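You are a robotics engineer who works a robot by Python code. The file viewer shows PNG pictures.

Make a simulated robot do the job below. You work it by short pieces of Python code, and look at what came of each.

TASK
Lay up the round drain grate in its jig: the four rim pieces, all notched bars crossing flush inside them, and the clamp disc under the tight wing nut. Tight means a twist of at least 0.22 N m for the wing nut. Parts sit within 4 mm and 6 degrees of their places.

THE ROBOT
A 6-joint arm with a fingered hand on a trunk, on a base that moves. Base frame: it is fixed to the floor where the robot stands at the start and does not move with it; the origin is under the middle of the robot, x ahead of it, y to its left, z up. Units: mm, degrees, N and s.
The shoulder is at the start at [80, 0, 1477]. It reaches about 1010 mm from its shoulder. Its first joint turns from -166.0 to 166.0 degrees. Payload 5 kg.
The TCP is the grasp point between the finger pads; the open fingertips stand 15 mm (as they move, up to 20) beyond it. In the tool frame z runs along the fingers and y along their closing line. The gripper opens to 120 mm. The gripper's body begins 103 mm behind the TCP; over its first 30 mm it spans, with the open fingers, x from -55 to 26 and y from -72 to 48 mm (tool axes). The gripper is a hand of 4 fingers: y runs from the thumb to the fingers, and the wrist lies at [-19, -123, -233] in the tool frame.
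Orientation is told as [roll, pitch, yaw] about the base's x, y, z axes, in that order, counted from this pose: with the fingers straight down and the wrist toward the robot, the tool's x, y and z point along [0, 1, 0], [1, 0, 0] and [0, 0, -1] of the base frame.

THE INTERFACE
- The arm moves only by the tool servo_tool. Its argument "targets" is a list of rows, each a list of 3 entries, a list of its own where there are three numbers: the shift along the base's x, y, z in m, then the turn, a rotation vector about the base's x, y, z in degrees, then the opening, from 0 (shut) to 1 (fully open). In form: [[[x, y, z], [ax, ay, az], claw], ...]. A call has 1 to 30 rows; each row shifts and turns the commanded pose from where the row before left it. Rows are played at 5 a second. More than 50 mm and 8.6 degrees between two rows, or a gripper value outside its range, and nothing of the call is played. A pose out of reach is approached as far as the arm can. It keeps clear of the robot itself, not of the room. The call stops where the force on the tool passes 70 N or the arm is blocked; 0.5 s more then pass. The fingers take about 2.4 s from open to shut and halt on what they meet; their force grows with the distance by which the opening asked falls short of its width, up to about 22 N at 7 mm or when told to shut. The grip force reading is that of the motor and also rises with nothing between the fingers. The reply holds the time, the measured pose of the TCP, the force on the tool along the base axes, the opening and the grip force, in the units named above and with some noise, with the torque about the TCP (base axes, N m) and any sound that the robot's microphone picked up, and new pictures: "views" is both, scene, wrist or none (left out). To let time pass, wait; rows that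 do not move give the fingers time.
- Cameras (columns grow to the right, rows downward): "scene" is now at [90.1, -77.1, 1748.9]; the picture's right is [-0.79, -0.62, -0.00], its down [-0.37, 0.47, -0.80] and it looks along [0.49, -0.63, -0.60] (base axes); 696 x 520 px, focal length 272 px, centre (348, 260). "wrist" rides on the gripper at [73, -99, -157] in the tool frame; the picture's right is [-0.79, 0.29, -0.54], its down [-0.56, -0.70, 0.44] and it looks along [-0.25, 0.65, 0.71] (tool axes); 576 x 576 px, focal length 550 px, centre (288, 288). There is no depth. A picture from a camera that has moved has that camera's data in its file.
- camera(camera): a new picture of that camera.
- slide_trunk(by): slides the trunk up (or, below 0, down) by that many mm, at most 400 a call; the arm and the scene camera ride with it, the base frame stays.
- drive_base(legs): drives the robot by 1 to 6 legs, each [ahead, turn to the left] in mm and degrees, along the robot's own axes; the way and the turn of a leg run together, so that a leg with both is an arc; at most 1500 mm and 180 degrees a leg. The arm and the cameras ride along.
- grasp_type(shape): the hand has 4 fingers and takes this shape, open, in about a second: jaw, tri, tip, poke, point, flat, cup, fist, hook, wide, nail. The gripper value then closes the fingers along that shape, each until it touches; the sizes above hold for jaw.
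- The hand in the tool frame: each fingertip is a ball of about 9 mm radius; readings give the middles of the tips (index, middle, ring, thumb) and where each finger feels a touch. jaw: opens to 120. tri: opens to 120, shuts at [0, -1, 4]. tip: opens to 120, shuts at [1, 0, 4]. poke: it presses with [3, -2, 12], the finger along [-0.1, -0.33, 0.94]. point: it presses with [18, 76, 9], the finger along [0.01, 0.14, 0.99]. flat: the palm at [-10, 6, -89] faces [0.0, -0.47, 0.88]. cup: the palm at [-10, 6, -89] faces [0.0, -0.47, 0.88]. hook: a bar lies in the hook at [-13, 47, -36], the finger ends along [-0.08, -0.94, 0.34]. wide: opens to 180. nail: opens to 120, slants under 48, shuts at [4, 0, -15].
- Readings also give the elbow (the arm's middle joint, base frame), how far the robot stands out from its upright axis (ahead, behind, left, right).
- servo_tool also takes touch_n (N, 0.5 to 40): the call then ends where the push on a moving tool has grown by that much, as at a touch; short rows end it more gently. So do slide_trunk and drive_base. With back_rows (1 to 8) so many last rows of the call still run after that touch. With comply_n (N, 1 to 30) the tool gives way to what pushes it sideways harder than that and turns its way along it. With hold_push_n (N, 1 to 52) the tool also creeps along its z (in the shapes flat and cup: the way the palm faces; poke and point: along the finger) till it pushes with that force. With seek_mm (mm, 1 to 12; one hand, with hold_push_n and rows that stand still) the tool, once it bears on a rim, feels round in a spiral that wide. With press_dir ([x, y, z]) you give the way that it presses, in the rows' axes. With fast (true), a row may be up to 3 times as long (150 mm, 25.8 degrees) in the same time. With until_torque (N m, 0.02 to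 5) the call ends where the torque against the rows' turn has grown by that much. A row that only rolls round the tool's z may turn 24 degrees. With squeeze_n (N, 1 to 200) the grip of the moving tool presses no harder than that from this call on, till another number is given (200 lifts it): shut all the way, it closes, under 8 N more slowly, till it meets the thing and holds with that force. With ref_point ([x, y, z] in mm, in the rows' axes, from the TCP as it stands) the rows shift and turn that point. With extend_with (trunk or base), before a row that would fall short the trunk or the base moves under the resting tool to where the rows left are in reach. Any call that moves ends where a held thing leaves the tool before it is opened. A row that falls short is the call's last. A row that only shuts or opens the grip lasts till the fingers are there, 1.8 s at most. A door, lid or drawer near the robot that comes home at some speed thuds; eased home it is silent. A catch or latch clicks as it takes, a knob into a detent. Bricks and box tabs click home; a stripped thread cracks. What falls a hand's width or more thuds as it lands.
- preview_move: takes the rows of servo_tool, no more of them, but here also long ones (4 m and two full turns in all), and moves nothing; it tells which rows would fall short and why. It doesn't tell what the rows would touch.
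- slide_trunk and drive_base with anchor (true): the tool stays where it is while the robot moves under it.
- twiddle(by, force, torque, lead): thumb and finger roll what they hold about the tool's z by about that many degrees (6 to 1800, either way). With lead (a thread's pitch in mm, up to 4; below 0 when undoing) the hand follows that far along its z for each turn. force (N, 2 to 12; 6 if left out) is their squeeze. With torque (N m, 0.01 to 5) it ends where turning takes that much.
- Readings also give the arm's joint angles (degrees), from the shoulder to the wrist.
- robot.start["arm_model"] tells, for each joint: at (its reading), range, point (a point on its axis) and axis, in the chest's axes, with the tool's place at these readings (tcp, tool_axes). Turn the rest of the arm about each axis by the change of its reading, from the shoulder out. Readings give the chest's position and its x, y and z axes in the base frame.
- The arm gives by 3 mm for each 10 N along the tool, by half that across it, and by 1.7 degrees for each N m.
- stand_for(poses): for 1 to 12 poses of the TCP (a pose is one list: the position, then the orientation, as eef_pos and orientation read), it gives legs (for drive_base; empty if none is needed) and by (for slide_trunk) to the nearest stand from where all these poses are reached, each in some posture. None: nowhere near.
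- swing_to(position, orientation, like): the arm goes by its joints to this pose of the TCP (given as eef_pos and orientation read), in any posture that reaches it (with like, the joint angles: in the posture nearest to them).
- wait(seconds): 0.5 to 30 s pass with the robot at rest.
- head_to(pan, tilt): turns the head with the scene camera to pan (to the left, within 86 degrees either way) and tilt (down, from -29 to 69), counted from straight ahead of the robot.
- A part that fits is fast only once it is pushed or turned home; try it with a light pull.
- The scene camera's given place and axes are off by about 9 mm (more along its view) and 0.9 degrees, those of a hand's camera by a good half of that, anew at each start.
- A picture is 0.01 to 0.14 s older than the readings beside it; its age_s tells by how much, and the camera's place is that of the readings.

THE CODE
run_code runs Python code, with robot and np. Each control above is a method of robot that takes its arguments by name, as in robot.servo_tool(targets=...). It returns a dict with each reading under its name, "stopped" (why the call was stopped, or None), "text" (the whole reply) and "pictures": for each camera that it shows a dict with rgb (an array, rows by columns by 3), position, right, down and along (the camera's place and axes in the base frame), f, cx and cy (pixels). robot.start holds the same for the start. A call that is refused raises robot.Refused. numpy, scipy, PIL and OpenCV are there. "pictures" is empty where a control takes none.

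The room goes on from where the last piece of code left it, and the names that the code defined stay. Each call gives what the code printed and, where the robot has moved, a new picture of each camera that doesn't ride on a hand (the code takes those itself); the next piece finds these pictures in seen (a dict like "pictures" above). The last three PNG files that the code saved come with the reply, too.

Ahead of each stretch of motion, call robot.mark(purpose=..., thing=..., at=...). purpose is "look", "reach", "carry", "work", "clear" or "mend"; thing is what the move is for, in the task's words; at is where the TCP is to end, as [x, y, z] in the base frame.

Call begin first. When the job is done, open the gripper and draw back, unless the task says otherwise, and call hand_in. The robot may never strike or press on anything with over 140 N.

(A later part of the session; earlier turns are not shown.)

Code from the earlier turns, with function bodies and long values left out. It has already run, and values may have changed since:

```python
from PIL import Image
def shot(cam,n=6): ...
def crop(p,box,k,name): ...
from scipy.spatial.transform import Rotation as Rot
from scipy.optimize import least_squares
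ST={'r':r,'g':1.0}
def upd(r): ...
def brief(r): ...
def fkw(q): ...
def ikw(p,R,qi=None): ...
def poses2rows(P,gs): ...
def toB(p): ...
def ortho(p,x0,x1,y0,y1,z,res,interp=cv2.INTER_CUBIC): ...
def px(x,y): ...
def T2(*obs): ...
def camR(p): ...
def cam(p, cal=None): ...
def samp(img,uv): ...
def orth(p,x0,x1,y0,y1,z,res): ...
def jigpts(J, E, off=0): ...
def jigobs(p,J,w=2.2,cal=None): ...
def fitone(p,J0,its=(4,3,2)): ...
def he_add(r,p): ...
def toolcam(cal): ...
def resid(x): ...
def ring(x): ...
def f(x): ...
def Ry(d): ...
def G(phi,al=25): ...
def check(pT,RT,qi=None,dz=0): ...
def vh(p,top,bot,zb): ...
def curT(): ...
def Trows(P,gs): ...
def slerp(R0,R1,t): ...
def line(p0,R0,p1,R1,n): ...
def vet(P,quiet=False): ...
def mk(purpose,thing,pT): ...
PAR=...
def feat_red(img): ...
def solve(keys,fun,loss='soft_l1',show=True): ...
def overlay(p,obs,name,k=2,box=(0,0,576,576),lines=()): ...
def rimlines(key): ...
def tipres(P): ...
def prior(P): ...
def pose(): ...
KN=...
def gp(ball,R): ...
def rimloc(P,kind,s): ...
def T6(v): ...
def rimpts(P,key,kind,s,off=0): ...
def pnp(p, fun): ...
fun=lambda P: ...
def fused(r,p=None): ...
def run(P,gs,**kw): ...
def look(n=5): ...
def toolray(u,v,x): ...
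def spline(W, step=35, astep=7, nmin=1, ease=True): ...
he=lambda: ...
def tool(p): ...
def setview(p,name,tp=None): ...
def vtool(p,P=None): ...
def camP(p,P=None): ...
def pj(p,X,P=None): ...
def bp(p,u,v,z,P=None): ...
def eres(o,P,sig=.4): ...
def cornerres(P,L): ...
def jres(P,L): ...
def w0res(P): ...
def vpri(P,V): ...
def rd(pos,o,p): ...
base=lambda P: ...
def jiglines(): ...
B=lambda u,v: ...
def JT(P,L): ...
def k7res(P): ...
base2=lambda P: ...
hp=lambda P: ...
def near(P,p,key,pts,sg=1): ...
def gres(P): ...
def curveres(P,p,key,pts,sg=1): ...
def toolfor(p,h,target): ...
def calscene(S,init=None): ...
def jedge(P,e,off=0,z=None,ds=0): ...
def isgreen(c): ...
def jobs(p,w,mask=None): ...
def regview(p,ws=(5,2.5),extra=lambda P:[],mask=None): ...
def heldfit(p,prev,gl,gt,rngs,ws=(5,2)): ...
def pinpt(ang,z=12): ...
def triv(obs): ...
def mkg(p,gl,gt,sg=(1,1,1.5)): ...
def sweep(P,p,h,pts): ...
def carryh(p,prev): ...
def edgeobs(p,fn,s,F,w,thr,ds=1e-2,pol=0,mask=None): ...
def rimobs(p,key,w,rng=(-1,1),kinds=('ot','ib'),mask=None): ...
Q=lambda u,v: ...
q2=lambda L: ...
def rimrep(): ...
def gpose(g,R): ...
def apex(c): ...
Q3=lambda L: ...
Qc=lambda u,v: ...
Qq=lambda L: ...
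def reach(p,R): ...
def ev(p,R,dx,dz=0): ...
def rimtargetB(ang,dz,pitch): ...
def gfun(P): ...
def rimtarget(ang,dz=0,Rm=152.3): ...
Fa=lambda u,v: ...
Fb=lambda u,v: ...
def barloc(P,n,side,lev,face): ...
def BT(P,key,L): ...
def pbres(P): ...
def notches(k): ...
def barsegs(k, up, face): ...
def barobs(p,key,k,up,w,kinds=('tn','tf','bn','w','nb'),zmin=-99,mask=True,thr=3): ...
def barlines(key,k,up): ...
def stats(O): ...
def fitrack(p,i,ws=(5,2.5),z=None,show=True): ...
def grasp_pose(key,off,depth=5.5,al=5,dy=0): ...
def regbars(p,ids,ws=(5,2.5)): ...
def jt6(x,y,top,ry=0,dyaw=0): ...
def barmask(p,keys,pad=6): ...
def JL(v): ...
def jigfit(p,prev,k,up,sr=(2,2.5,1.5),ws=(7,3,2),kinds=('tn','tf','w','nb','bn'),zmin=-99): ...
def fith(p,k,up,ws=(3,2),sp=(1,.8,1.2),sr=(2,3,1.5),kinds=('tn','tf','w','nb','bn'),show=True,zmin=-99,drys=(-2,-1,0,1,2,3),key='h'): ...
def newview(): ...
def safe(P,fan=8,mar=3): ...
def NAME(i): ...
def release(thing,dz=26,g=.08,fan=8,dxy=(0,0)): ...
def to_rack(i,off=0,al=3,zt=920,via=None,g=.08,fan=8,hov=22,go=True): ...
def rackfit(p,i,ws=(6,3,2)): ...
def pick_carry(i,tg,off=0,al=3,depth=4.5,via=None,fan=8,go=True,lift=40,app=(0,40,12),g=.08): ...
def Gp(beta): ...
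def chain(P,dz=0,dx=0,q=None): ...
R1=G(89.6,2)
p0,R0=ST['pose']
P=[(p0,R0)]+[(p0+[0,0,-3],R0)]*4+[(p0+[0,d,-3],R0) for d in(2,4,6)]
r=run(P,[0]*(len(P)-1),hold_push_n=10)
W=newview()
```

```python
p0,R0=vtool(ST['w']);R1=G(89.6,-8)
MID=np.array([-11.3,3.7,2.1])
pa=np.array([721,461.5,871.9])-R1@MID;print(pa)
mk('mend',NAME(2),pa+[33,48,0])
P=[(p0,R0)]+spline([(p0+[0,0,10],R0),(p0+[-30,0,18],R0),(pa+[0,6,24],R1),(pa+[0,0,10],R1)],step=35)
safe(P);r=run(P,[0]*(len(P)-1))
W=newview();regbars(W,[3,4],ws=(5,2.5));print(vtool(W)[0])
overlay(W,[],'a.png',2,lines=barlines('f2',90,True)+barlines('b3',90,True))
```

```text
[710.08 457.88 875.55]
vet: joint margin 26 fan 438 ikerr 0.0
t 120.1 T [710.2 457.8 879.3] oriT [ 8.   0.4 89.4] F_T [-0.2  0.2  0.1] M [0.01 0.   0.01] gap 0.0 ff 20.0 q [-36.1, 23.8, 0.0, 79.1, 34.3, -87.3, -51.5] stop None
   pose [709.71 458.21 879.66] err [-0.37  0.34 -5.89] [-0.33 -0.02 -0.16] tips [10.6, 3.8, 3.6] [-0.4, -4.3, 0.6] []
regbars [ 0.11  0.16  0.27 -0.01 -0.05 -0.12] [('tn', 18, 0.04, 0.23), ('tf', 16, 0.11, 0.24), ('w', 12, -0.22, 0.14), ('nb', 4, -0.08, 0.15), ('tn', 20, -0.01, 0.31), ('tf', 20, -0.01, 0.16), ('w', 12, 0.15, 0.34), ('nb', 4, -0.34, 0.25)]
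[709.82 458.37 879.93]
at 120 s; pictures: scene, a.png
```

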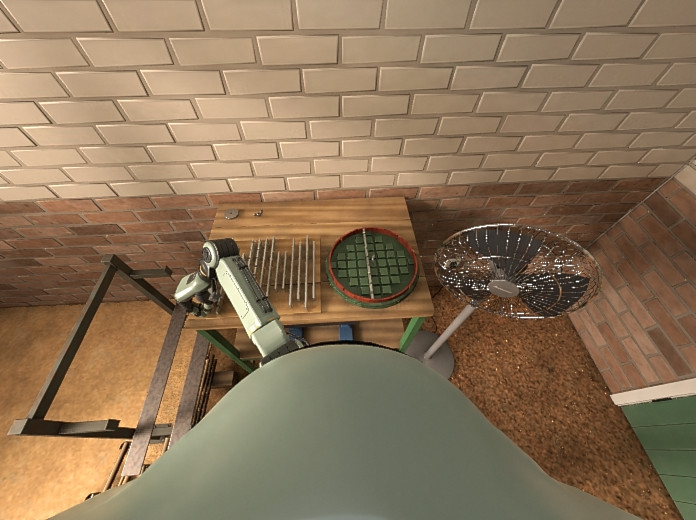

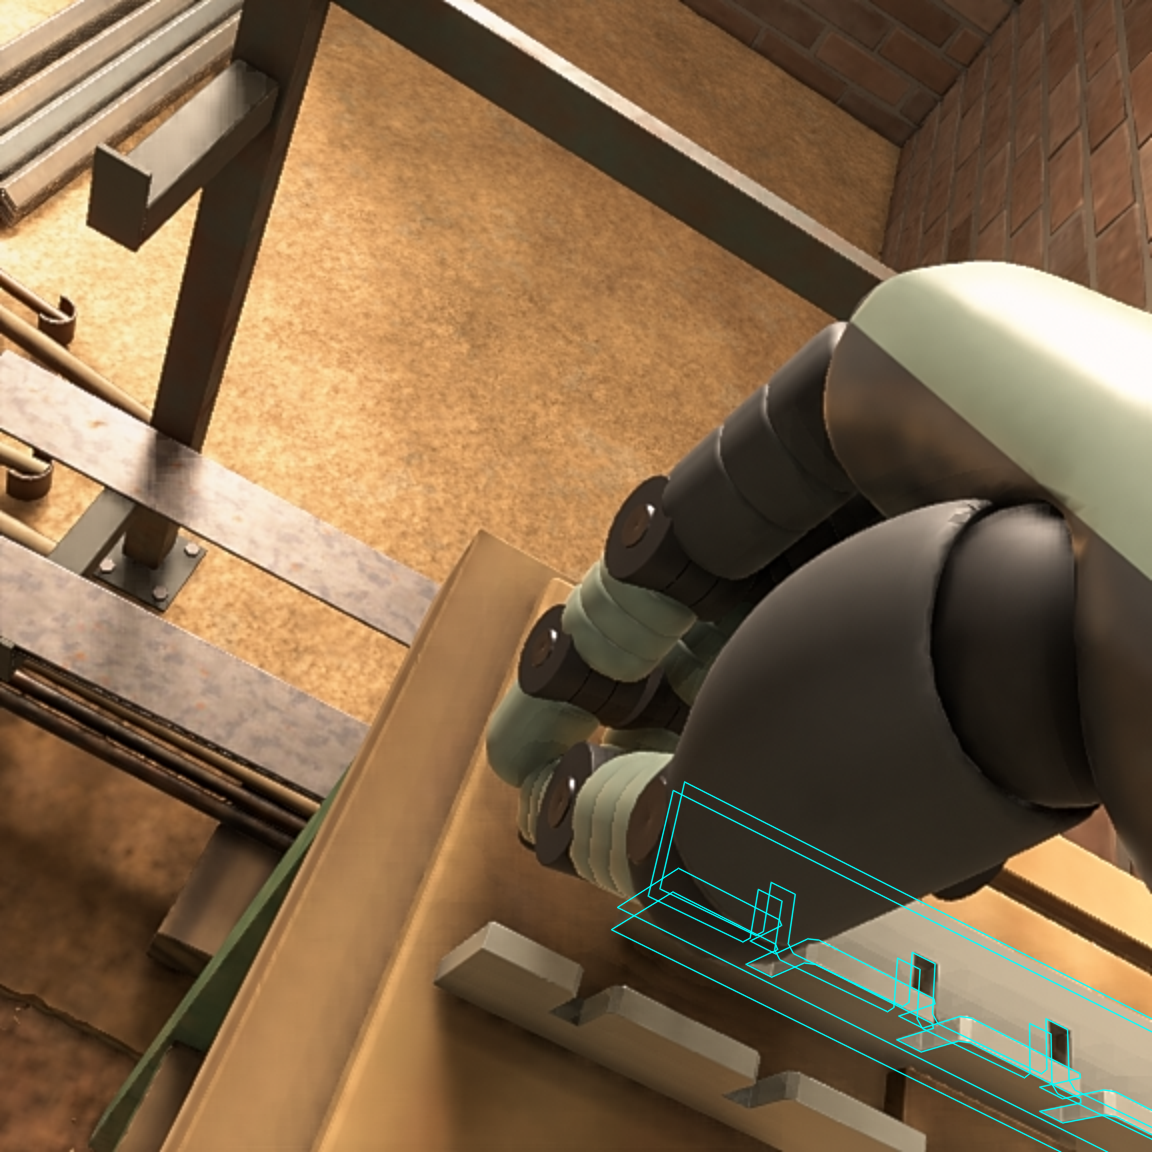

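```python
p0,R0=vtool(ST['w']);z=875.8
pts_=[(711,458.3),(715,459),(719,462),(724,469),(729,477),(734,486),(739,495),(743,503),(745,507)]
P=[(p0,R0)]+[(np.array([x,y,z]),R0) for x,y in pts_]
safe(P);r=run(P,[0]*(len(P)-1),touch_n=7)
W=newview();regbars(W,[4],ws=(5,2.5));print(vtool(W)[0])
overlay(W,[],'a.png',2,lines=barlines('b4',18,True)+barlines('b3',90,True))
S=shot('scene');crop(S,(160,200,300,340),8,'b.png')
```

```text
vet: joint margin 28 fan 446 ikerr 0.0
t 123.3 T [744.3 507.1 876.7] oriT [ 8.1  0.5 89.4] F_T [-0.8 -0.1  0.1] M [ 0.02 -0.01  0.01] gap 0.0 ff 19.5 q [-38.3, 33.0, 0.0, 63.0, 34.1, -80.6, -53.6] stop None
   pose [744.65 507.3  876.49] err [-0.35  0.3   0.69] [-0.1   0.11  0.16] tips [10.6, 3.8, 3.6] [-0.4, -4.3, 0.6] []
regbars [0. 0. 0. 0. 0. 0.] []
[744.65 507.3  876.49]
at 123 s; pictures: scene, a.png, b.png
```

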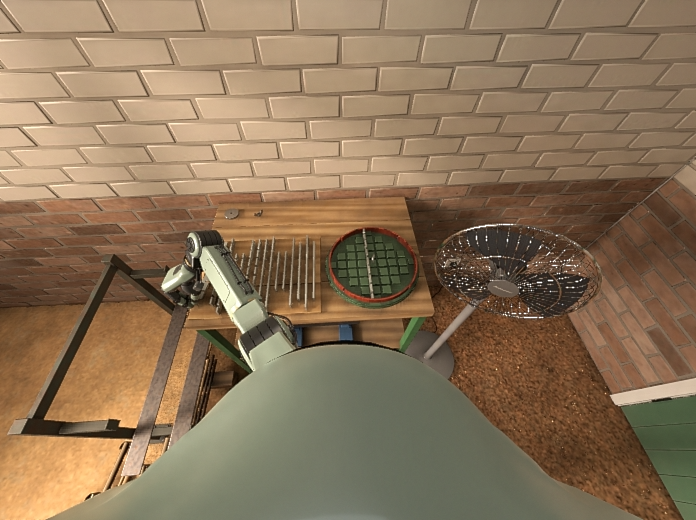

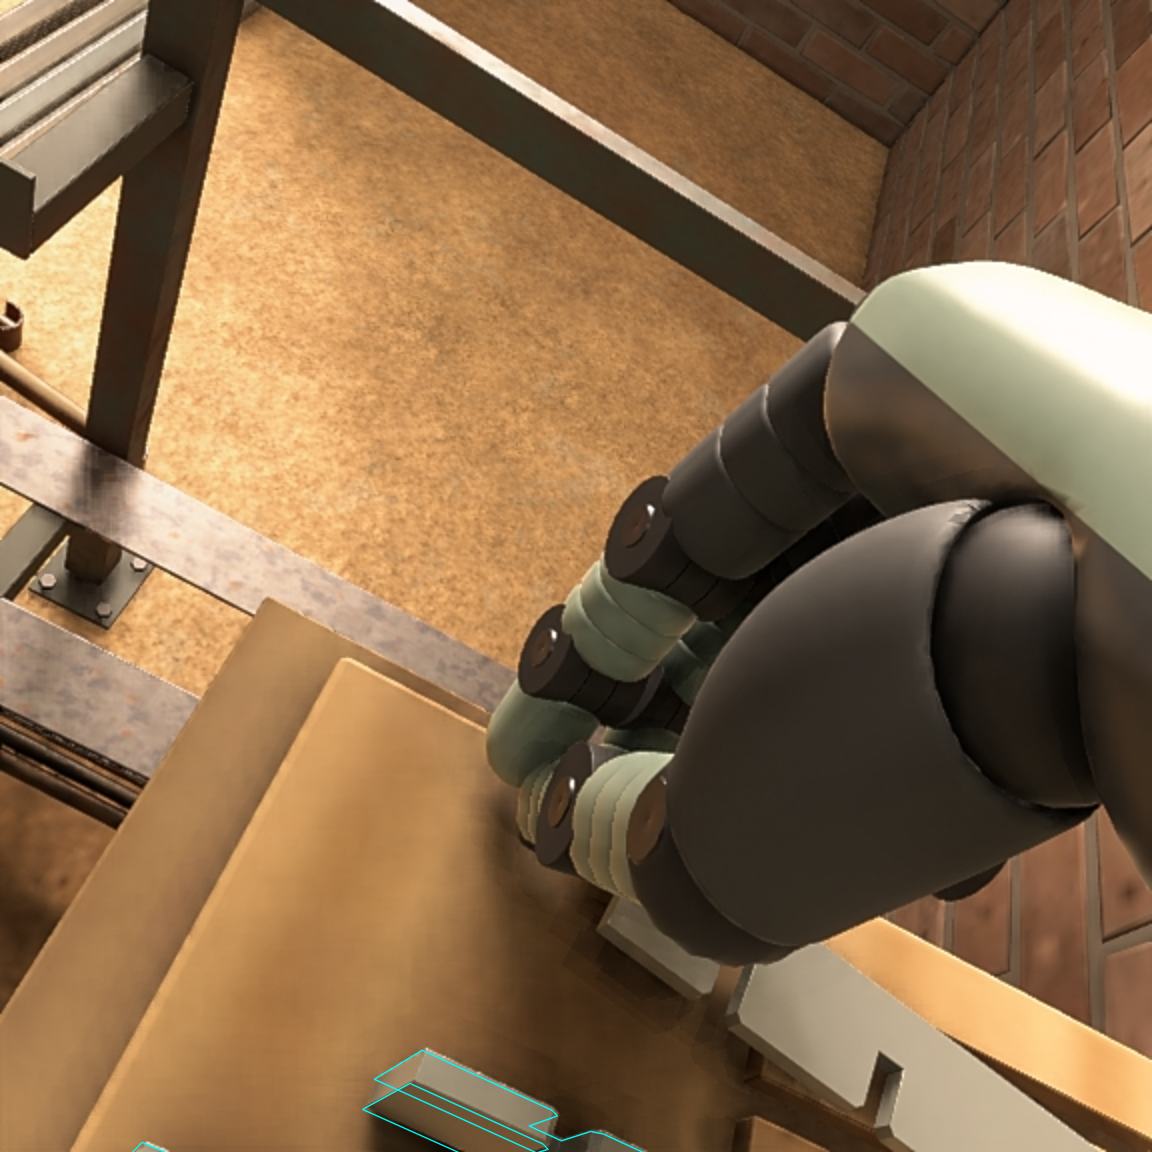

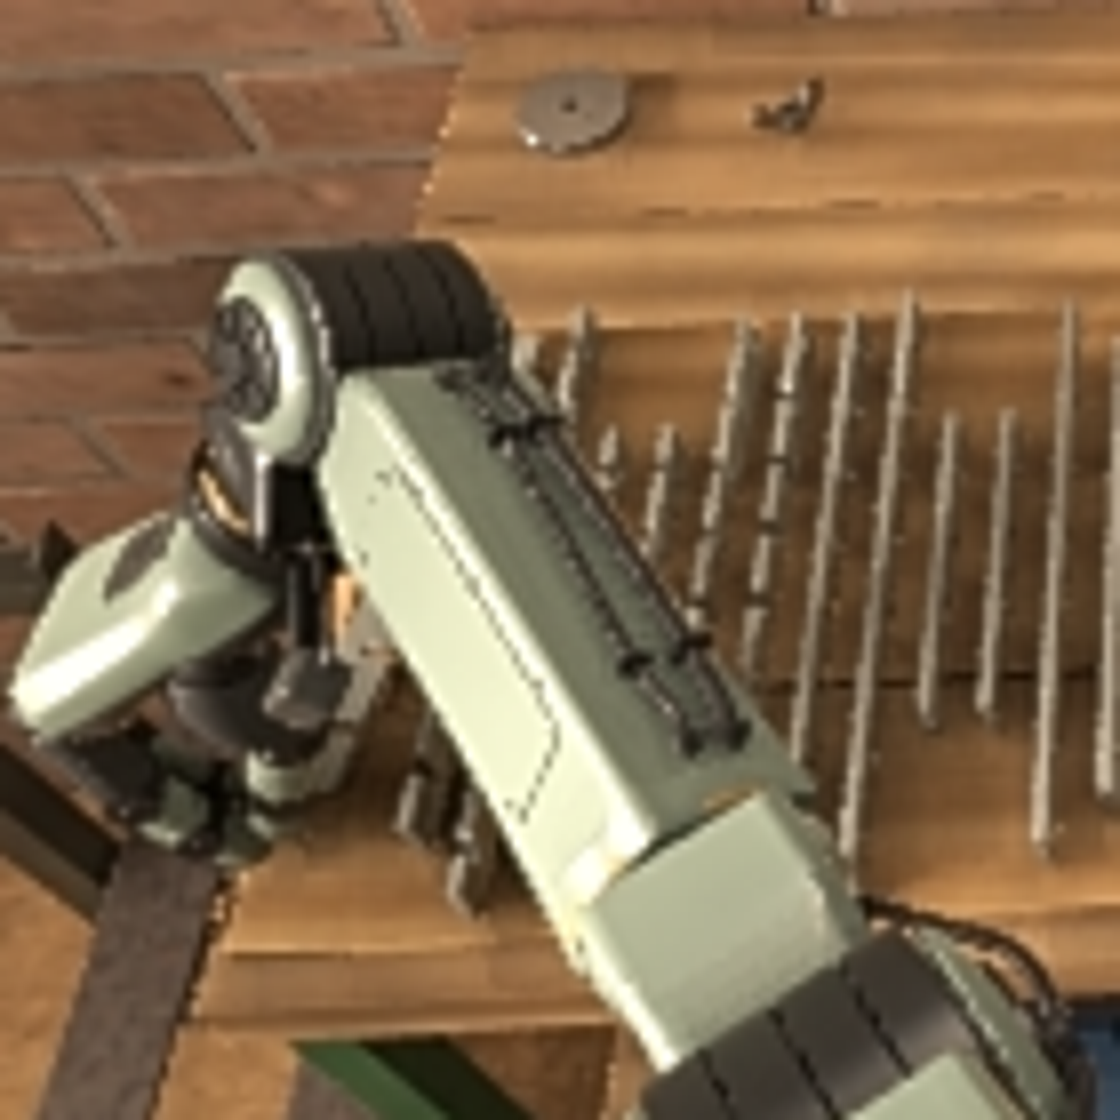

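```python
W=ST['w'];regbars(W,[3],ws=(5,2.5))
pts=np.array([[-117,2.45,0],[-57,2.45,-12.5],[-51,2.45,-12.5],[-85.5,2.45,0]]);uv=np.array([[609,921],[878,1051],[903,1070],[740,1010]])/2
PAR['f2']=np.array([878,474,867.7,90,0,-12.])
solve(['f2'],lambda P:[(pj(W,BT(P,'f2',pts),P)-uv)/1.,(P['f2'][2:5]-[867.7,90,0])/[.1,.1,.1]])
for w in(4,2.5):
    O=barobs(W,'f2',90,True,w,('tn','w','nb','bn','e'))
    solve(['f2'],lambda P:[eres(o,P) for o in O]+[(P['f2'][2:5]-[867.7,90,0])/[.3,.1,.1]])
print(stats(O))
overlay(W,O,'a.png',4,box=(270,400,576,576),lines=barlines('f2',90,True))
print(BT(PAR,'f2',[0,0,-13.3]))
```

```text
regbars [-0.   -0.58 -0.05  0.   -0.    0.01] [('tn', 7, 0.07, 0.06), ('tf', 9, -0.14, 0.07)]
f2 [874.34 464.39 867.7   90.    -0.   -11.45] +- [0.39 0.74 0.1  0.1  0.1  0.65]
cost 5.008903840470705 11
f2 [874.7  464.8  867.74  90.01   0.   -10.77] +- [0.25 0.23 0.3  0.1  0.1  0.15]
cost 2.048723634201516 44
f2 [874.71 464.81 867.75  90.01   0.   -10.78] +- [0.25 0.22 0.3  0.1  0.1  0.14]
cost 1.5609641292430219 45
[('tn', 10, -0.05, 0.06), ('w', 6, 0.08, 0.08), ('nb', 2, 0.61, 0.01), ('bn', 24, 0.02, 0.12)]
[877.19 477.87 867.75]
at 123 s; pictures: a.png
```

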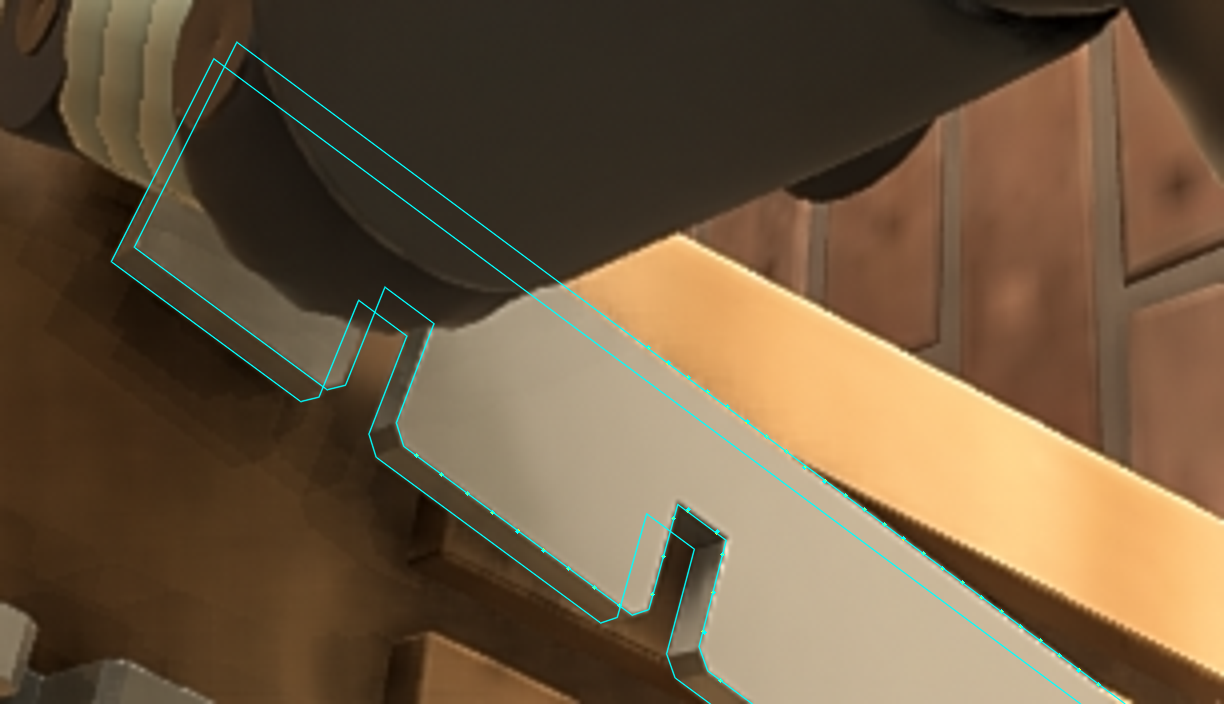

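```python
p0,R0=vtool(ST['w']);z=875.8
pts_=[(739,500),(738.5,484),(744,471),(760,469),(773,468.5),(774,474),(772,483),(770,492),(769,498)]
P=[(p0,R0)]+[(np.array([x,y,z]),R0) for x,y in pts_]
safe(P);r=run(P,[0]*(len(P)-1),touch_n=7)
W=newview();regbars(W,[3],ws=(5,2.5));print(vtool(W)[0])
overlay(W,[],'a.png',2,lines=barlines('b4',18,True)+barlines('b3',90,True))
```

```text
vet: joint margin 31 fan 441 ikerr 0.0
t 127.6 T [769.5 498.6 874.9] oriT [ 8.1  0.5 89.4] F_T [-0.   0.9  0.4] M [0.03 0.01 0.03] gap 0.0 ff 19.7 q [-36.3, 36.0, 0.0, 57.8, 34.8, -79.8, -56.6] stop None
   pose [769.38 498.78 875.67] err [ 0.38  0.78 -0.13] [-0.   -0.04 -0.  ] tips [10.6, 3.8, 3.6] [-0.4, -4.3, 0.6] []
regbars [ 0.04 -0.55 -0.58  0.01 -0.02  0.21] [('tn', 17, 0.13, 0.17), ('tf', 22, 0.07, 0.22), ('w', 12, -0.05, 0.24), ('nb', 4, -0.04, 0.07)]
[769.42 498.23 875.09]
at 128 s; pictures: scene, a.png
```

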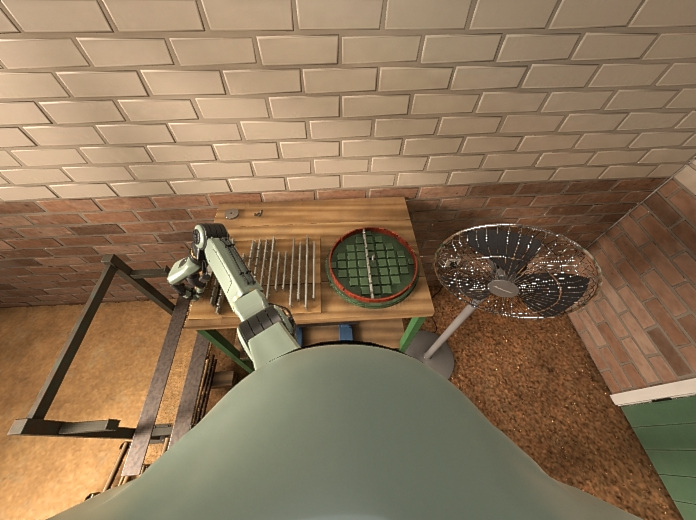

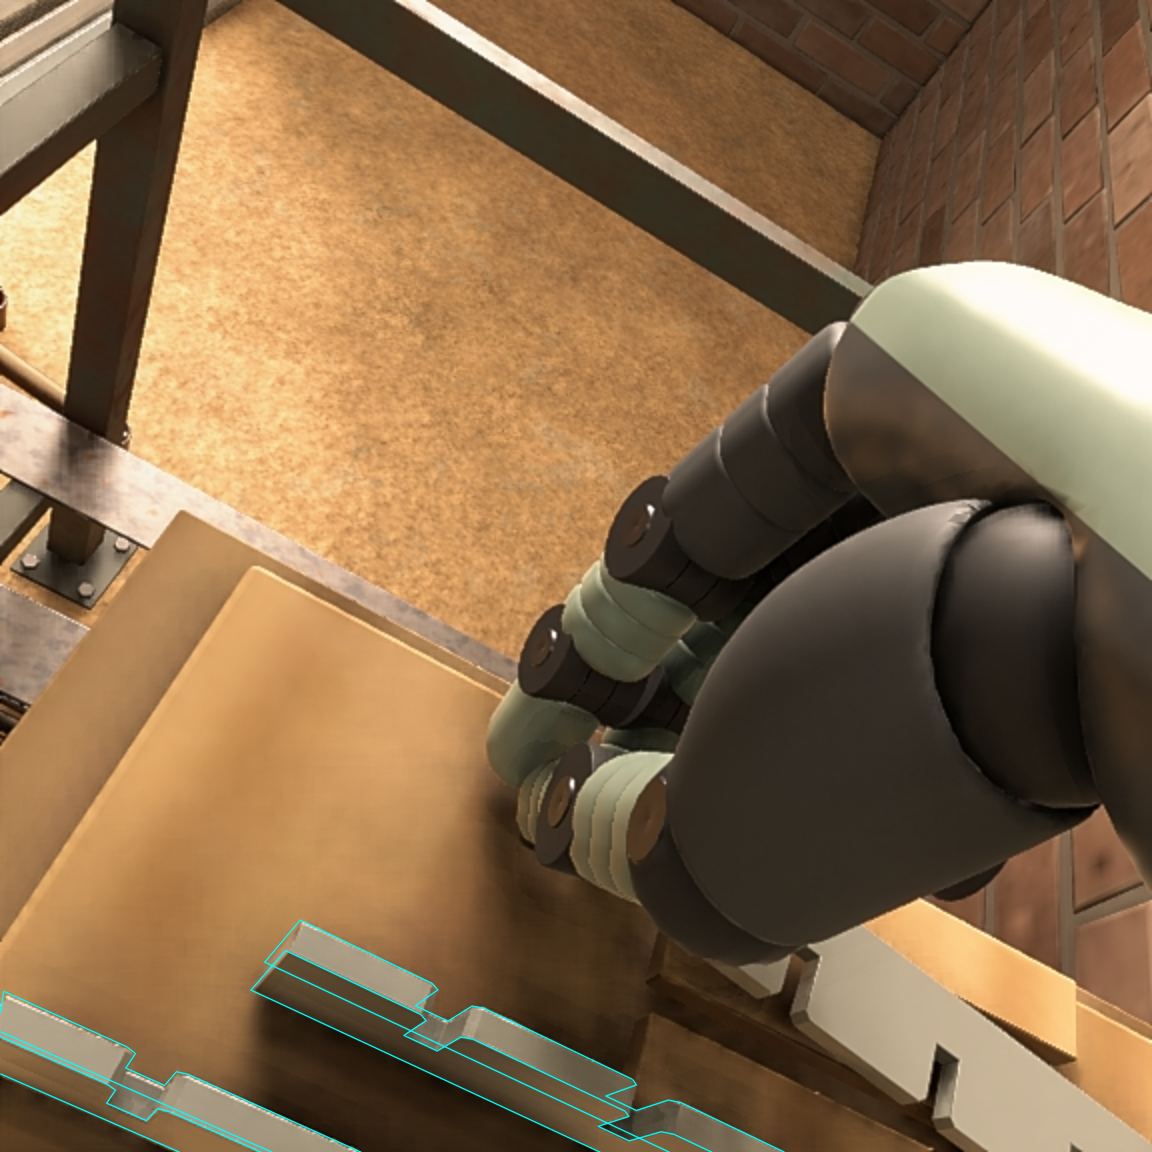

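```python
W=ST['w']
for u,v in[(938,1044),(958,1060),(801,948),(820,962)]:print(bp(W,u/2,v/2,870.2))
pts=np.array([[15,2.45,-12.5],[21,2.45,-12.5],[-21,2.45,-12.5],[-15,2.45,-12.5]]);uv=np.array([[938,1044],[958,1060],[801,948],[820,962]])/2
PAR['f2']=np.array([870,478,867.7,90,0,-18.])
solve(['f2'],lambda P:[(pj(W,BT(P,'f2',pts),P)-uv)/1.,(P['f2'][2:5]-[867.7,90,0])/[.1,.1,.1]])
for w in(4,2.5):
    O=barobs(W,'f2',90,True,w,('tn','w','nb','bn','e'))
    solve(['f2'],lambda P:[eres(o,P) for o in O]+[(P['f2'][2:5]-[867.7,90,0])/[.3,.1,.1]])
print(stats(O))
overlay(W,O,'a.png',4,box=(270,400,576,576),lines=barlines('f2',90,True))
print(BT(PAR,'f2',[[0,0,-13.3],[-117,0,0],[117,0,0]]))
```

```text
[858.56 486.18 870.2 ]
[863.58 485.03 870.2 ]
[824.69 491.33 870.2 ]
[829.37 490.49 870.2 ]
f2 [842.44 475.91 867.69  90.     0.01  -7.58] +- [0.45 0.29 0.1  0.1  0.1  0.81]
cost 4.8992043261933205 11
f2 [843.   476.47 866.08  89.94   0.02  -7.93] +- [0.21 0.18 0.3  0.12 0.1  0.2 ]
cost 46.34128011947108 48
f2 [843.01 476.46 866.1   89.95   0.02  -7.72] +- [0.2  0.18 0.28 0.12 0.1  0.16]
cost 43.54387340063555 47
[('tn', 11, 0.5, 1.27), ('w', 8, -0.01, 0.33), ('nb', 2, 0.16, 0.3), ('bn', 21, -0.48, 1.43), ('e', 2, 0.34, 0.74)]
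[[844.79 489.64 866.08]
 [727.07 492.15 866.13]
 [958.96 460.78 866.07]]
at 128 s; pictures: a.png
```

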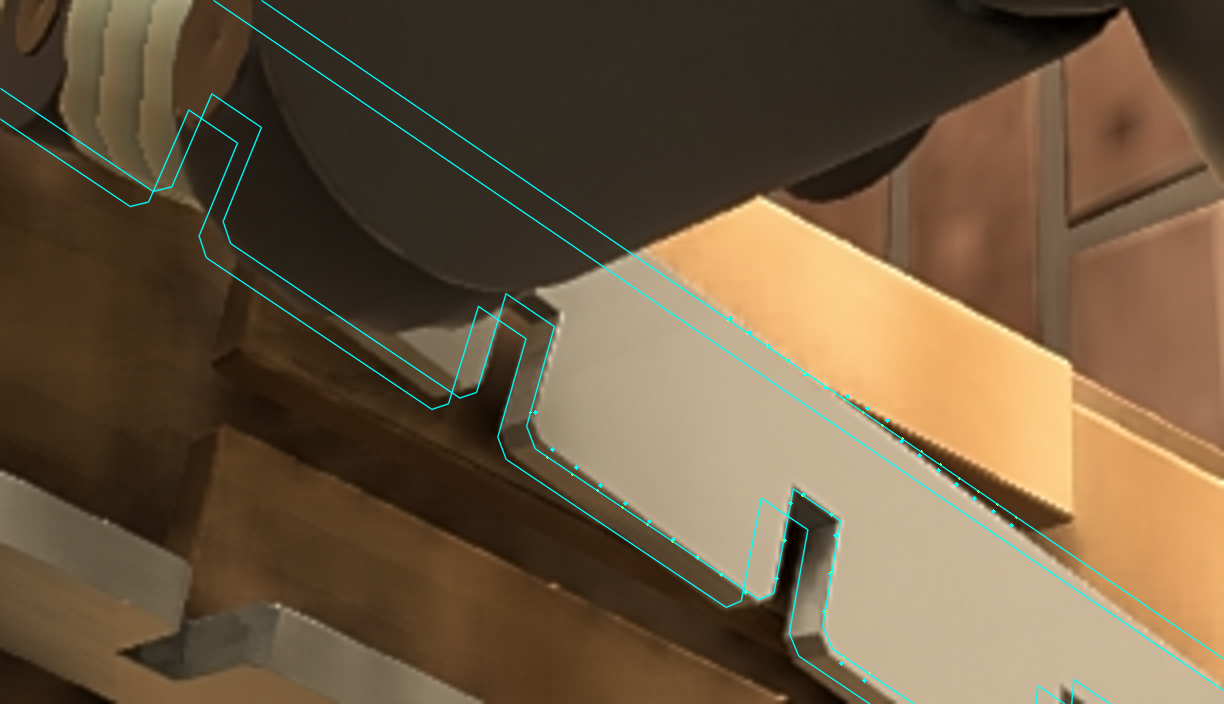

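```python
pts=np.array([[-21,2.45,-12.5],[-15,2.45,-12.5],[-51,2.45,-12.5]]);uv=np.array([[795,487],[840,520],[561,313]])/4+[270,400]
PAR['f2']=np.array([875,468,867.7,90,0,-14.])
solve(['f2'],lambda P:[(pj(W,BT(P,'f2',pts),P)-uv)/1.,(P['f2'][2:5]-[867.7,90,0])/[.1,.1,.1]])
for w in(4,2.5):
    O=barobs(W,'f2',90,True,w,('tn','w','nb','bn'))
    solve(['f2'],lambda P:[eres(o,P) for o in O]+[(P['f2'][2:5]-[867.7,90,0])/[.3,.1,.1]])
print(stats(O))
overlay(W,O,'a.png',4,box=(270,400,576,576),lines=barlines('f2',90,True))
print(BT(PAR,'f2',[[0,0,-13.3],[-117,0,0],[117,0,0]]))
```

```text
f2 [877.02 470.37 867.7   90.     0.   -10.03] +- [0.44 0.52 0.1  0.1  0.1  0.97]
cost 0.5324509194905978 9
f2 [876.94 469.72 867.64  90.     0.02 -10.42] +- [0.27 0.18 0.3  0.1  0.1  0.16]
cost 12.59630685498322 48
f2 [876.98 469.71 867.64  90.     0.02 -10.41] +- [0.28 0.18 0.3  0.1  0.1  0.16]
cost 12.934913588555014 48
[('tn', 11, -0.06, 0.05), ('w', 7, -0.06, 0.82), ('nb', 2, 0.81, 0.0), ('bn', 25, -0.18, 0.3)]
[[879.38 482.79 867.64]
 [761.9  490.84 867.66]
 [992.05 448.58 867.62]]
at 128 s; pictures: a.png
```

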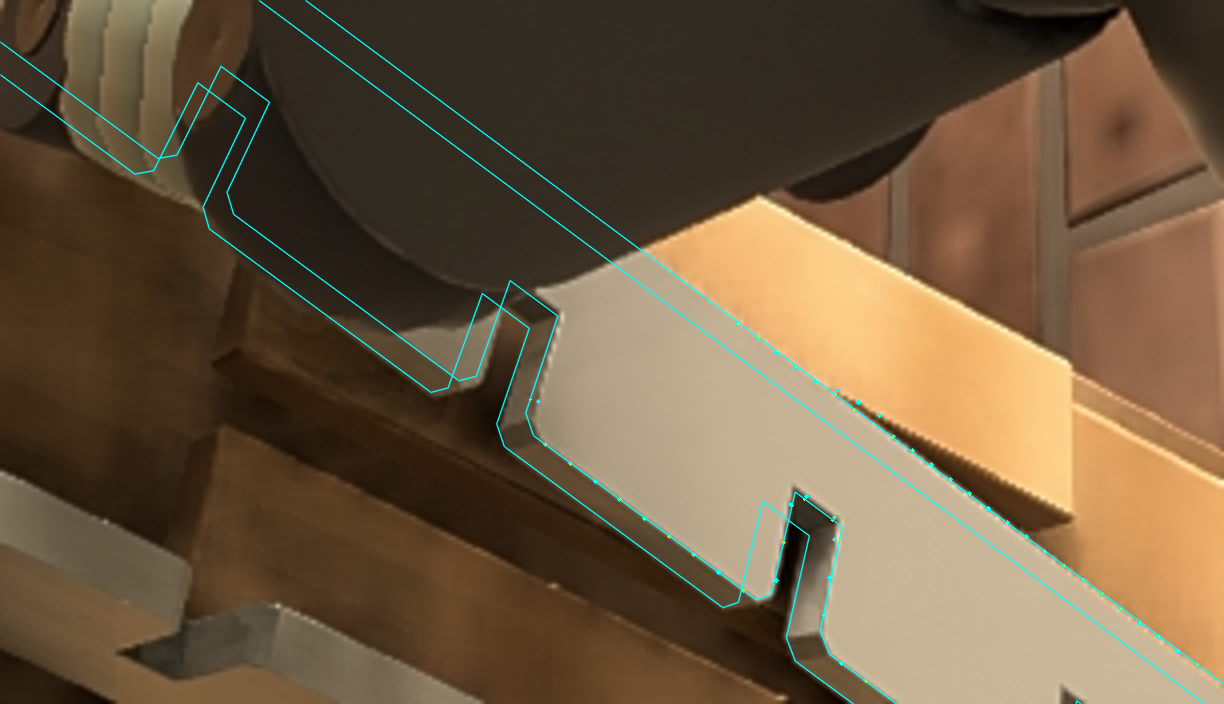

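```python
im=Image.fromarray(W['rgb']).crop((300,420,576,576)).resize((1656,936),Image.BICUBIC).point(lambda v:int(255*(v/255)**.7));im.save('a.png')
S=shot('scene');crop(S,(160,220,260,330),10,'b.png');print(ST['r']['text'])
```

```text
clock: 127.6
eef_pos: [849.2, -345.8, 874.9]
orientation: [8.1, 0.5, 34.3]
contact_force: [0.7, 0.5, 0.4]
moment: [0.03, -0.02, 0.03]
finger_gap: 0.0
finger_force: 19.7
shape: tri
fingertips: [[10.6, 3.8, 3.6], [-11.3, 3.7, 2.1], [-32.7, -4.3, -77.3], [-0.4, -4.3, 0.6]]
joint angles: [-36.3, 36.0, 0.0, 57.8, 34.8, -79.8, -56.6]
elbow: [465.1, -324.5, 1118.9]
joints allow a turn about the tool's z of: [140.0, -20.0]
trunk travel left (down, up): [-707.0, 133.0]
robot x, y, heading: [172.6, -151.6, -59.3]
stands out: [632.0, 296.0, 539.0, 338.0]
chest position: [172.5, -150.5, 1428.0]
chest axes: [[0.5132, -0.8583, -0.0001], [0.8583, 0.5132, -0.0003], [0.0002, 0.0001, 1.0]]
head pan, tilt: [0.0, 55.0]
stops so far: 1
at 128 s; pictures: a.png, b.png
```

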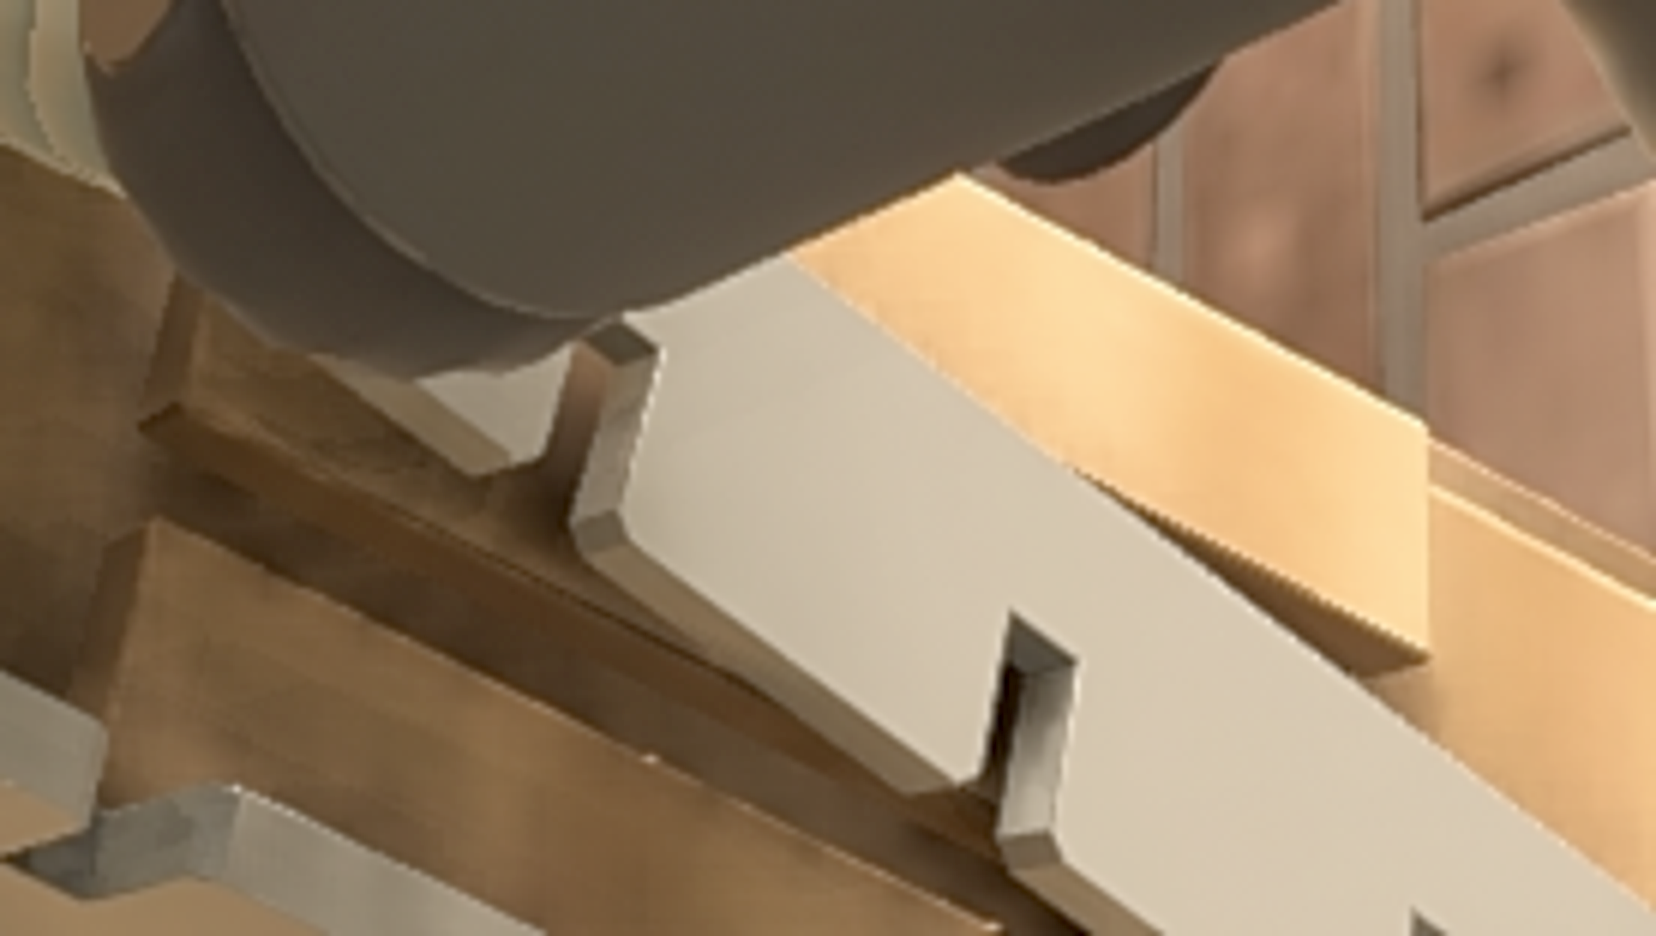

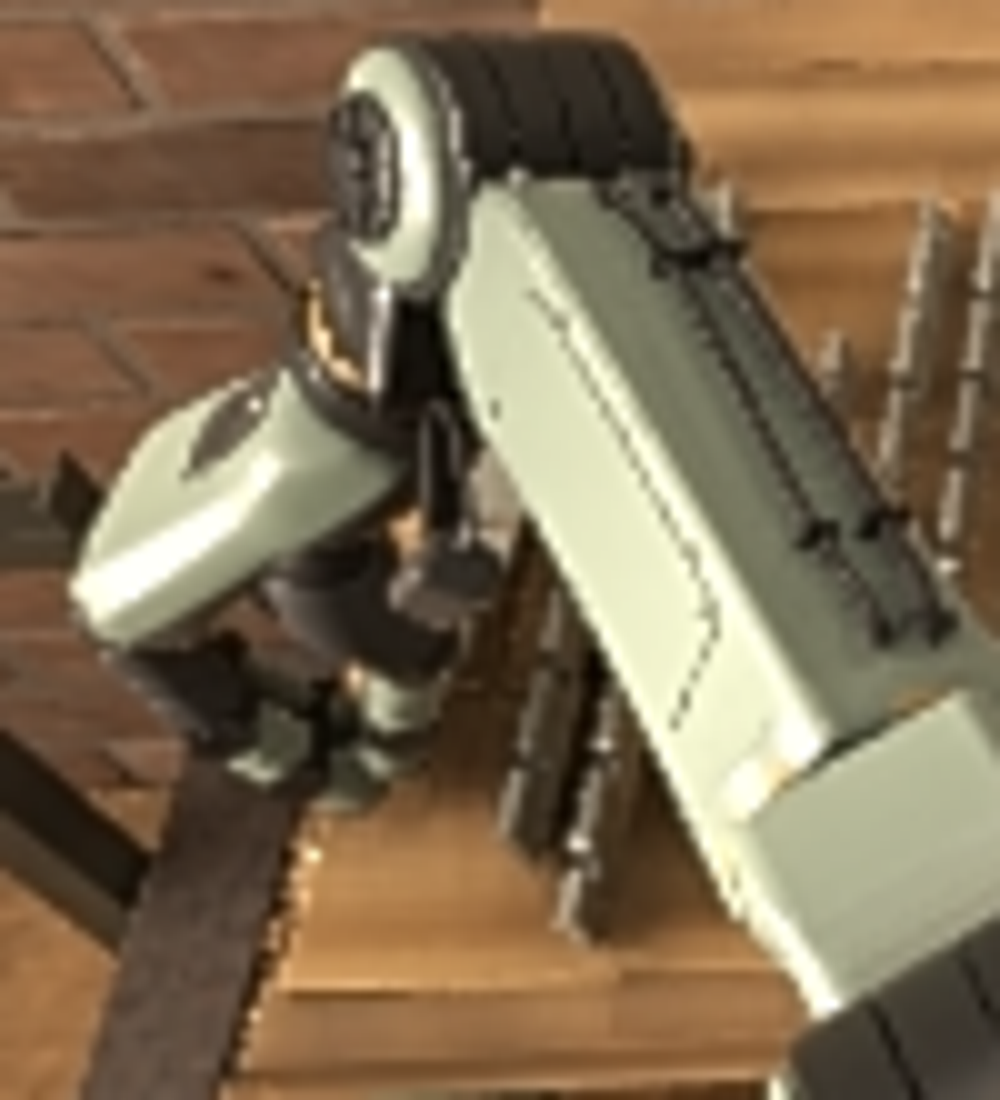

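```python
for n0 in(-54,-90):
    A,B,C=n0,n0+36,n0+72
    pts=np.array([[A-3,2.45,-12.5],[A+3,2.45,-12.5],[A+3,2.45,-1.5],[A+4.5,2.45,0],[A-4.5,2.45,0],[B-3,2.45,-12.5],[B+3,2.45,-12.5],[B+3,2.45,-1.5],[B+4.5,2.45,0],[B-4.5,2.45,0],[C-3,2.45,-12.5]])
    uv=np.array([(619,312),(661,348),(620,510),(634,540),(511,463),(1012,608),(1078,661),(1055,828),(1064,864),(945,793),(1414,911)])/6+[300,420]
    PAR['f2']=np.array([877-54-n0,470,867.7,90,0,-10.])
    solve(['f2'],lambda P:[(pj(W,BT(P,'f2',pts),P)-uv)/.5,(P['f2'][3]-90)/5])
    print(np.round(pj(W,BT(PAR,'f2',pts))-uv,1).tolist());print(BT(PAR,'f2',[[0,0,-13.3],[-117,0,0],[117,0,0]]))
for u,v in[(1427,424),(1427,657),(177,403),(160,516)]:print(bp(W,300+u/6,420+v/6,865.2))
```

```text
f2 [872.45 467.94 871.87  90.91   8.17 -12.52] +- [1.29 0.72 1.49 1.15 1.1  0.48]
cost 22.8642347547342 23
[[-4.5, -2.6], [0.4, 0.4], [-0.3, -0.2], [-0.6, 0.9], [1.2, -0.0], [0.1, 0.5], [0.4, 0.2], [-0.7, -0.1], [0.0, 0.0], [2.1, -1.2], [-0.2, -0.1]]
[[874.15 481.13 872.17]
 [756.85 482.69 882.34]
 [988.04 453.2  861.41]]
f2 [908.01 463.41 868.65  90.91   8.17 -12.52] +- [1.3  0.56 1.18 1.15 1.1  0.48]
cost 22.86423476233925 23
[[-4.5, -2.6], [0.4, 0.4], [-0.3, -0.2], [-0.6, 0.9], [1.2, -0.0], [0.1, 0.5], [0.4, 0.2], [-0.7, -0.1], [0.0, 0.0], [2.1, -1.2], [-0.2, -0.1]]
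[[ 909.72  476.59  868.95]
 [ 792.42  478.15  879.12]
 [1023.61  448.66  858.19]]
[898.9  518.45 865.2 ]
[898.5  500.51 865.2 ]
[798.7  475.53 865.2 ]
[799.36 468.48 865.2 ]
at 128 s; pictures: none, as the robot has not moved
```

```python
for n0 in(-54,-90):
    A,B,C=n0,n0+36,n0+72
    pts=np.array([[A+3,2.45,-12.5],[A+3,2.45,-1.5],[A+4.5,2.45,0],[A-4.5,2.45,0],[B-3,2.45,-12.5],[B+3,2.45,-12.5],[B+3,2.45,-1.5],[B+4.5,2.45,0],[B-4.5,2.45,0],[C-3,2.45,-12.5]])
    uv=np.array([(661,348),(620,510),(634,540),(511,463),(1012,608),(1078,661),(1055,828),(1064,864),(945,793),(1414,911)])/6+[300,420]
    PAR['f2']=np.array([877-54-n0,470,867.7,90,0,-10.])
    solve(['f2'],lambda P:[(pj(W,BT(P,'f2',pts),P)-uv)/.5,(P['f2'][3]-90)/5])
    for w in(2.5,2):
        O=barobs(W,'f2',90,True,w,('tn','w','nb','bn'))
        solve(['f2'],lambda P:[eres(o,P) for o in O]+[(pj(W,BT(P,'f2',pts),P)-uv)/.8,(P['f2'][3]-90)/5])
    print(np.round(pj(W,BT(PAR,'f2',pts))-uv,1).tolist());print(BT(PAR,'f2',[[0,-2.45,-13.3],[-117,-2.45,0],[117,-2.45,0],[117,-2.45,-25]]))
overlay(W,O,'a.png',4,box=(270,400,576,576),lines=barlines('f2',90,True))
```

```text
f2 [871.21 467.23 873.37  90.52   8.7  -12.62] +- [1.15 0.65 1.33 1.1  0.98 0.42]
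cost 9.612335372183754 21
f2 [872.43 467.78 872.14  88.47   7.78 -12.37] +- [1.28 0.73 1.55 0.75 1.   0.33]
cost 9.25575998752226 64
f2 [873.52 468.36 871.02  88.29   6.69 -11.88] +- [1.38 0.78 1.66 0.78 1.04 0.34]
cost 12.201649292939603 67
[[-0.3, 0.8], [-0.2, -0.3], [-0.4, 0.6], [1.5, -0.2], [-0.5, 0.8], [-0.1, 0.5], [-0.4, -0.2], [0.5, -0.2], [2.5, -1.4], [-0.4, 0.3]]
[[875.08 481.5  868.24]
 [757.7  483.86 877.42]
 [988.95 452.77 859.74]
 [992.24 477.55 859.1 ]]
f2 [906.77 462.84 869.93  90.52   8.7  -12.62] +- [1.16 0.51 1.05 1.1  0.98 0.42]
cost 9.612335372342802 21
f2 [907.88 463.09 869.05  88.47   7.9  -12.42] +- [1.32 0.57 1.24 0.75 1.04 0.36]
cost 9.204909227176566 62
f2 [909.02 463.54 868.35  88.31   6.76 -11.91] +- [1.37 0.61 1.32 0.78 1.04 0.34]
cost 12.197989751306352 68
[[-0.3, 0.8], [-0.2, -0.3], [-0.3, 0.6], [1.5, -0.2], [-0.5, 0.8], [-0.1, 0.5], [-0.4, -0.2], [0.5, -0.2], [2.5, -1.4], [-0.4, 0.3]]
[[ 910.57  476.69  865.58]
 [ 793.21  479.02  874.84]
 [1024.45  448.    856.98]
 [1027.73  472.77  856.35]]
at 128 s; pictures: a.png
```

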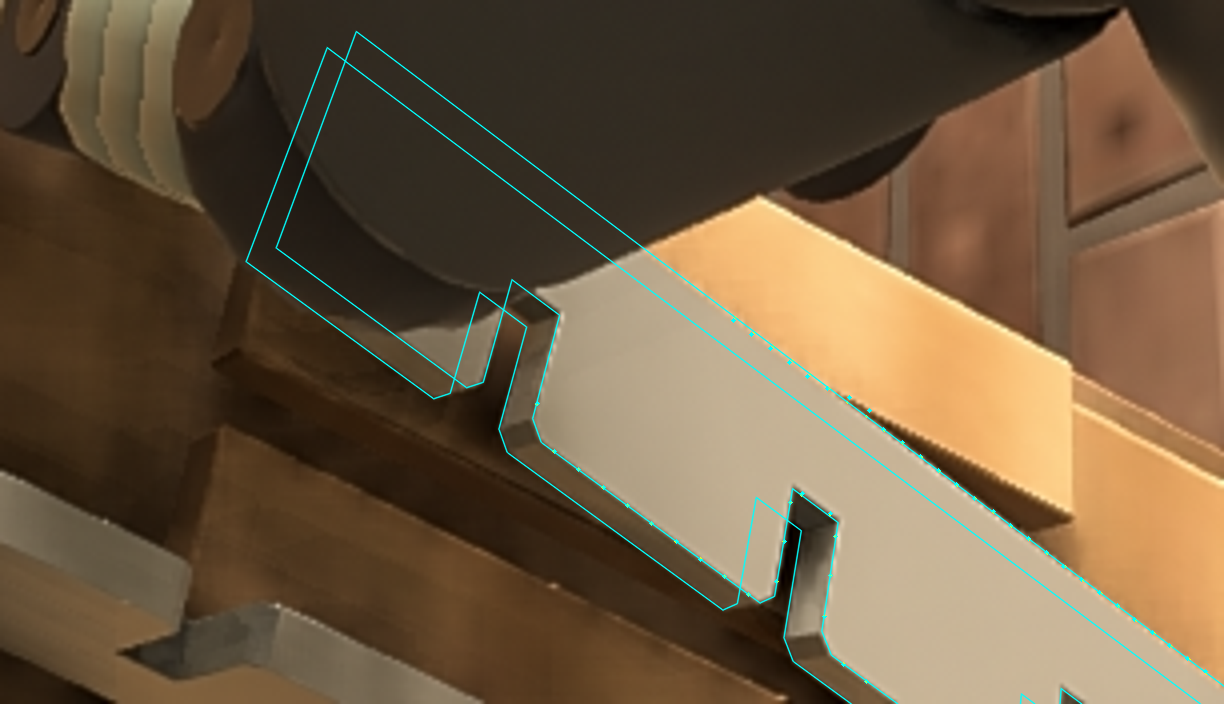

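```python
def R2h(R):
    yaw=np.degrees(np.arctan2(R[1,0],R[0,0]))
    return least_squares(lambda x:Rot.from_matrix(T6(np.r_[0,0,0,x])[0]@R.T).as_rotvec(),[90 if abs(R[2,2])<.5 else 0,0,yaw]).x
def tipped(P):
    X=BT(P,'f2',[[-11,-2.45,0],[-11,-2.45,-25],[100,-2.45,-12]]);return [(X[:,2]-[865.2,865.2,859.2])/.3]
for w in(2.5,2):
    O=barobs(W,'f2',90,True,w,('tn','w','nb','bn'))
    solve(['f2'],lambda P:[eres(o,P) for o in O]+[(pj(W,BT(P,'f2',pts),P)-uv)/.8]+tipped(P))
X=BT(PAR,'f2',[[-100,0,-12.5],[0,0,-12.5],[-117,0,0]]);print(X);d=X[1]-X[0];yw=np.degrees(np.arctan2(d[1],d[0]));print(yw)
p0,R0=vtool(W);R1=G(90+yw,0)
pg=gp(X[0]+[0,0,0],R1);ph=np.r_[pg[:2],900]
P=[(p0,R0),(p0+[-1,0,10],R0),(p0+[4,-1,23],slerp(R0,R1,.3)),(ph+[-15,0,2],slerp(R0,R1,.8)),(ph,R1),(ph,R1)]
safe(P);r=run(P,[0,.1,.2,.26,.26]);print(r['fingertips'])
W=newview();regbars(W,[3],ws=(5,2.5));print(vtool(W)[0])
overlay(W,[],'a.png',2,lines=barlines('f2',90,True)+barlines('b3',90,True))
```

```text
f2 [910.65 463.95 867.26  89.04   5.   -11.47] +- [0.32 0.19 0.29 0.48 0.34 0.2 ]
cost 14.143679972512954 70
f2 [910.65 463.95 867.26  89.04   5.   -11.48] +- [0.32 0.19 0.29 0.49 0.34 0.21]
cost 13.56864964585582 68
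[[813.65 490.75 872.68]
 [912.45 476.32 867.08]
 [795.06 480.83 873.82]]
-8.30806667175536
vet: joint margin 34 fan 451 ikerr 0.0
t 129.0 T [812.2 491.1 900.4] oriT [ 0.1 -0.3 81.8] F_T [ 0.7  0.3 -0.5] M [-0.01 -0.02 -0.03] gap 30.7 ff 0.0 q [-35.7, 34.2, 0.0, 65.6, 28.7, -75.8, -51.2] stop None
   pose [812.46 491.56 900.56] err [-1.37 -0.37  0.56] [0.27 0.05 0.12] tips [11.6, 24.1, 4.7] [0.4, -24.7, 3.0] []
[[11.6, 24.1, 4.7], [-10.2, 25.0, 4.5], [-33.0, -8.5, -65.6], [0.4, -24.7, 3.0]]
regbars [ 0.6   0.12  0.01 -0.01 -0.02  0.19] [('tn', 34, -0.08, 0.27), ('tf', 40, -0.0, 0.22), ('w', 19, -0.07, 0.25), ('nb', 7, 0.07, 0.07)]
[813.06 491.68 900.57]
at 129 s; pictures: scene, a.png
```

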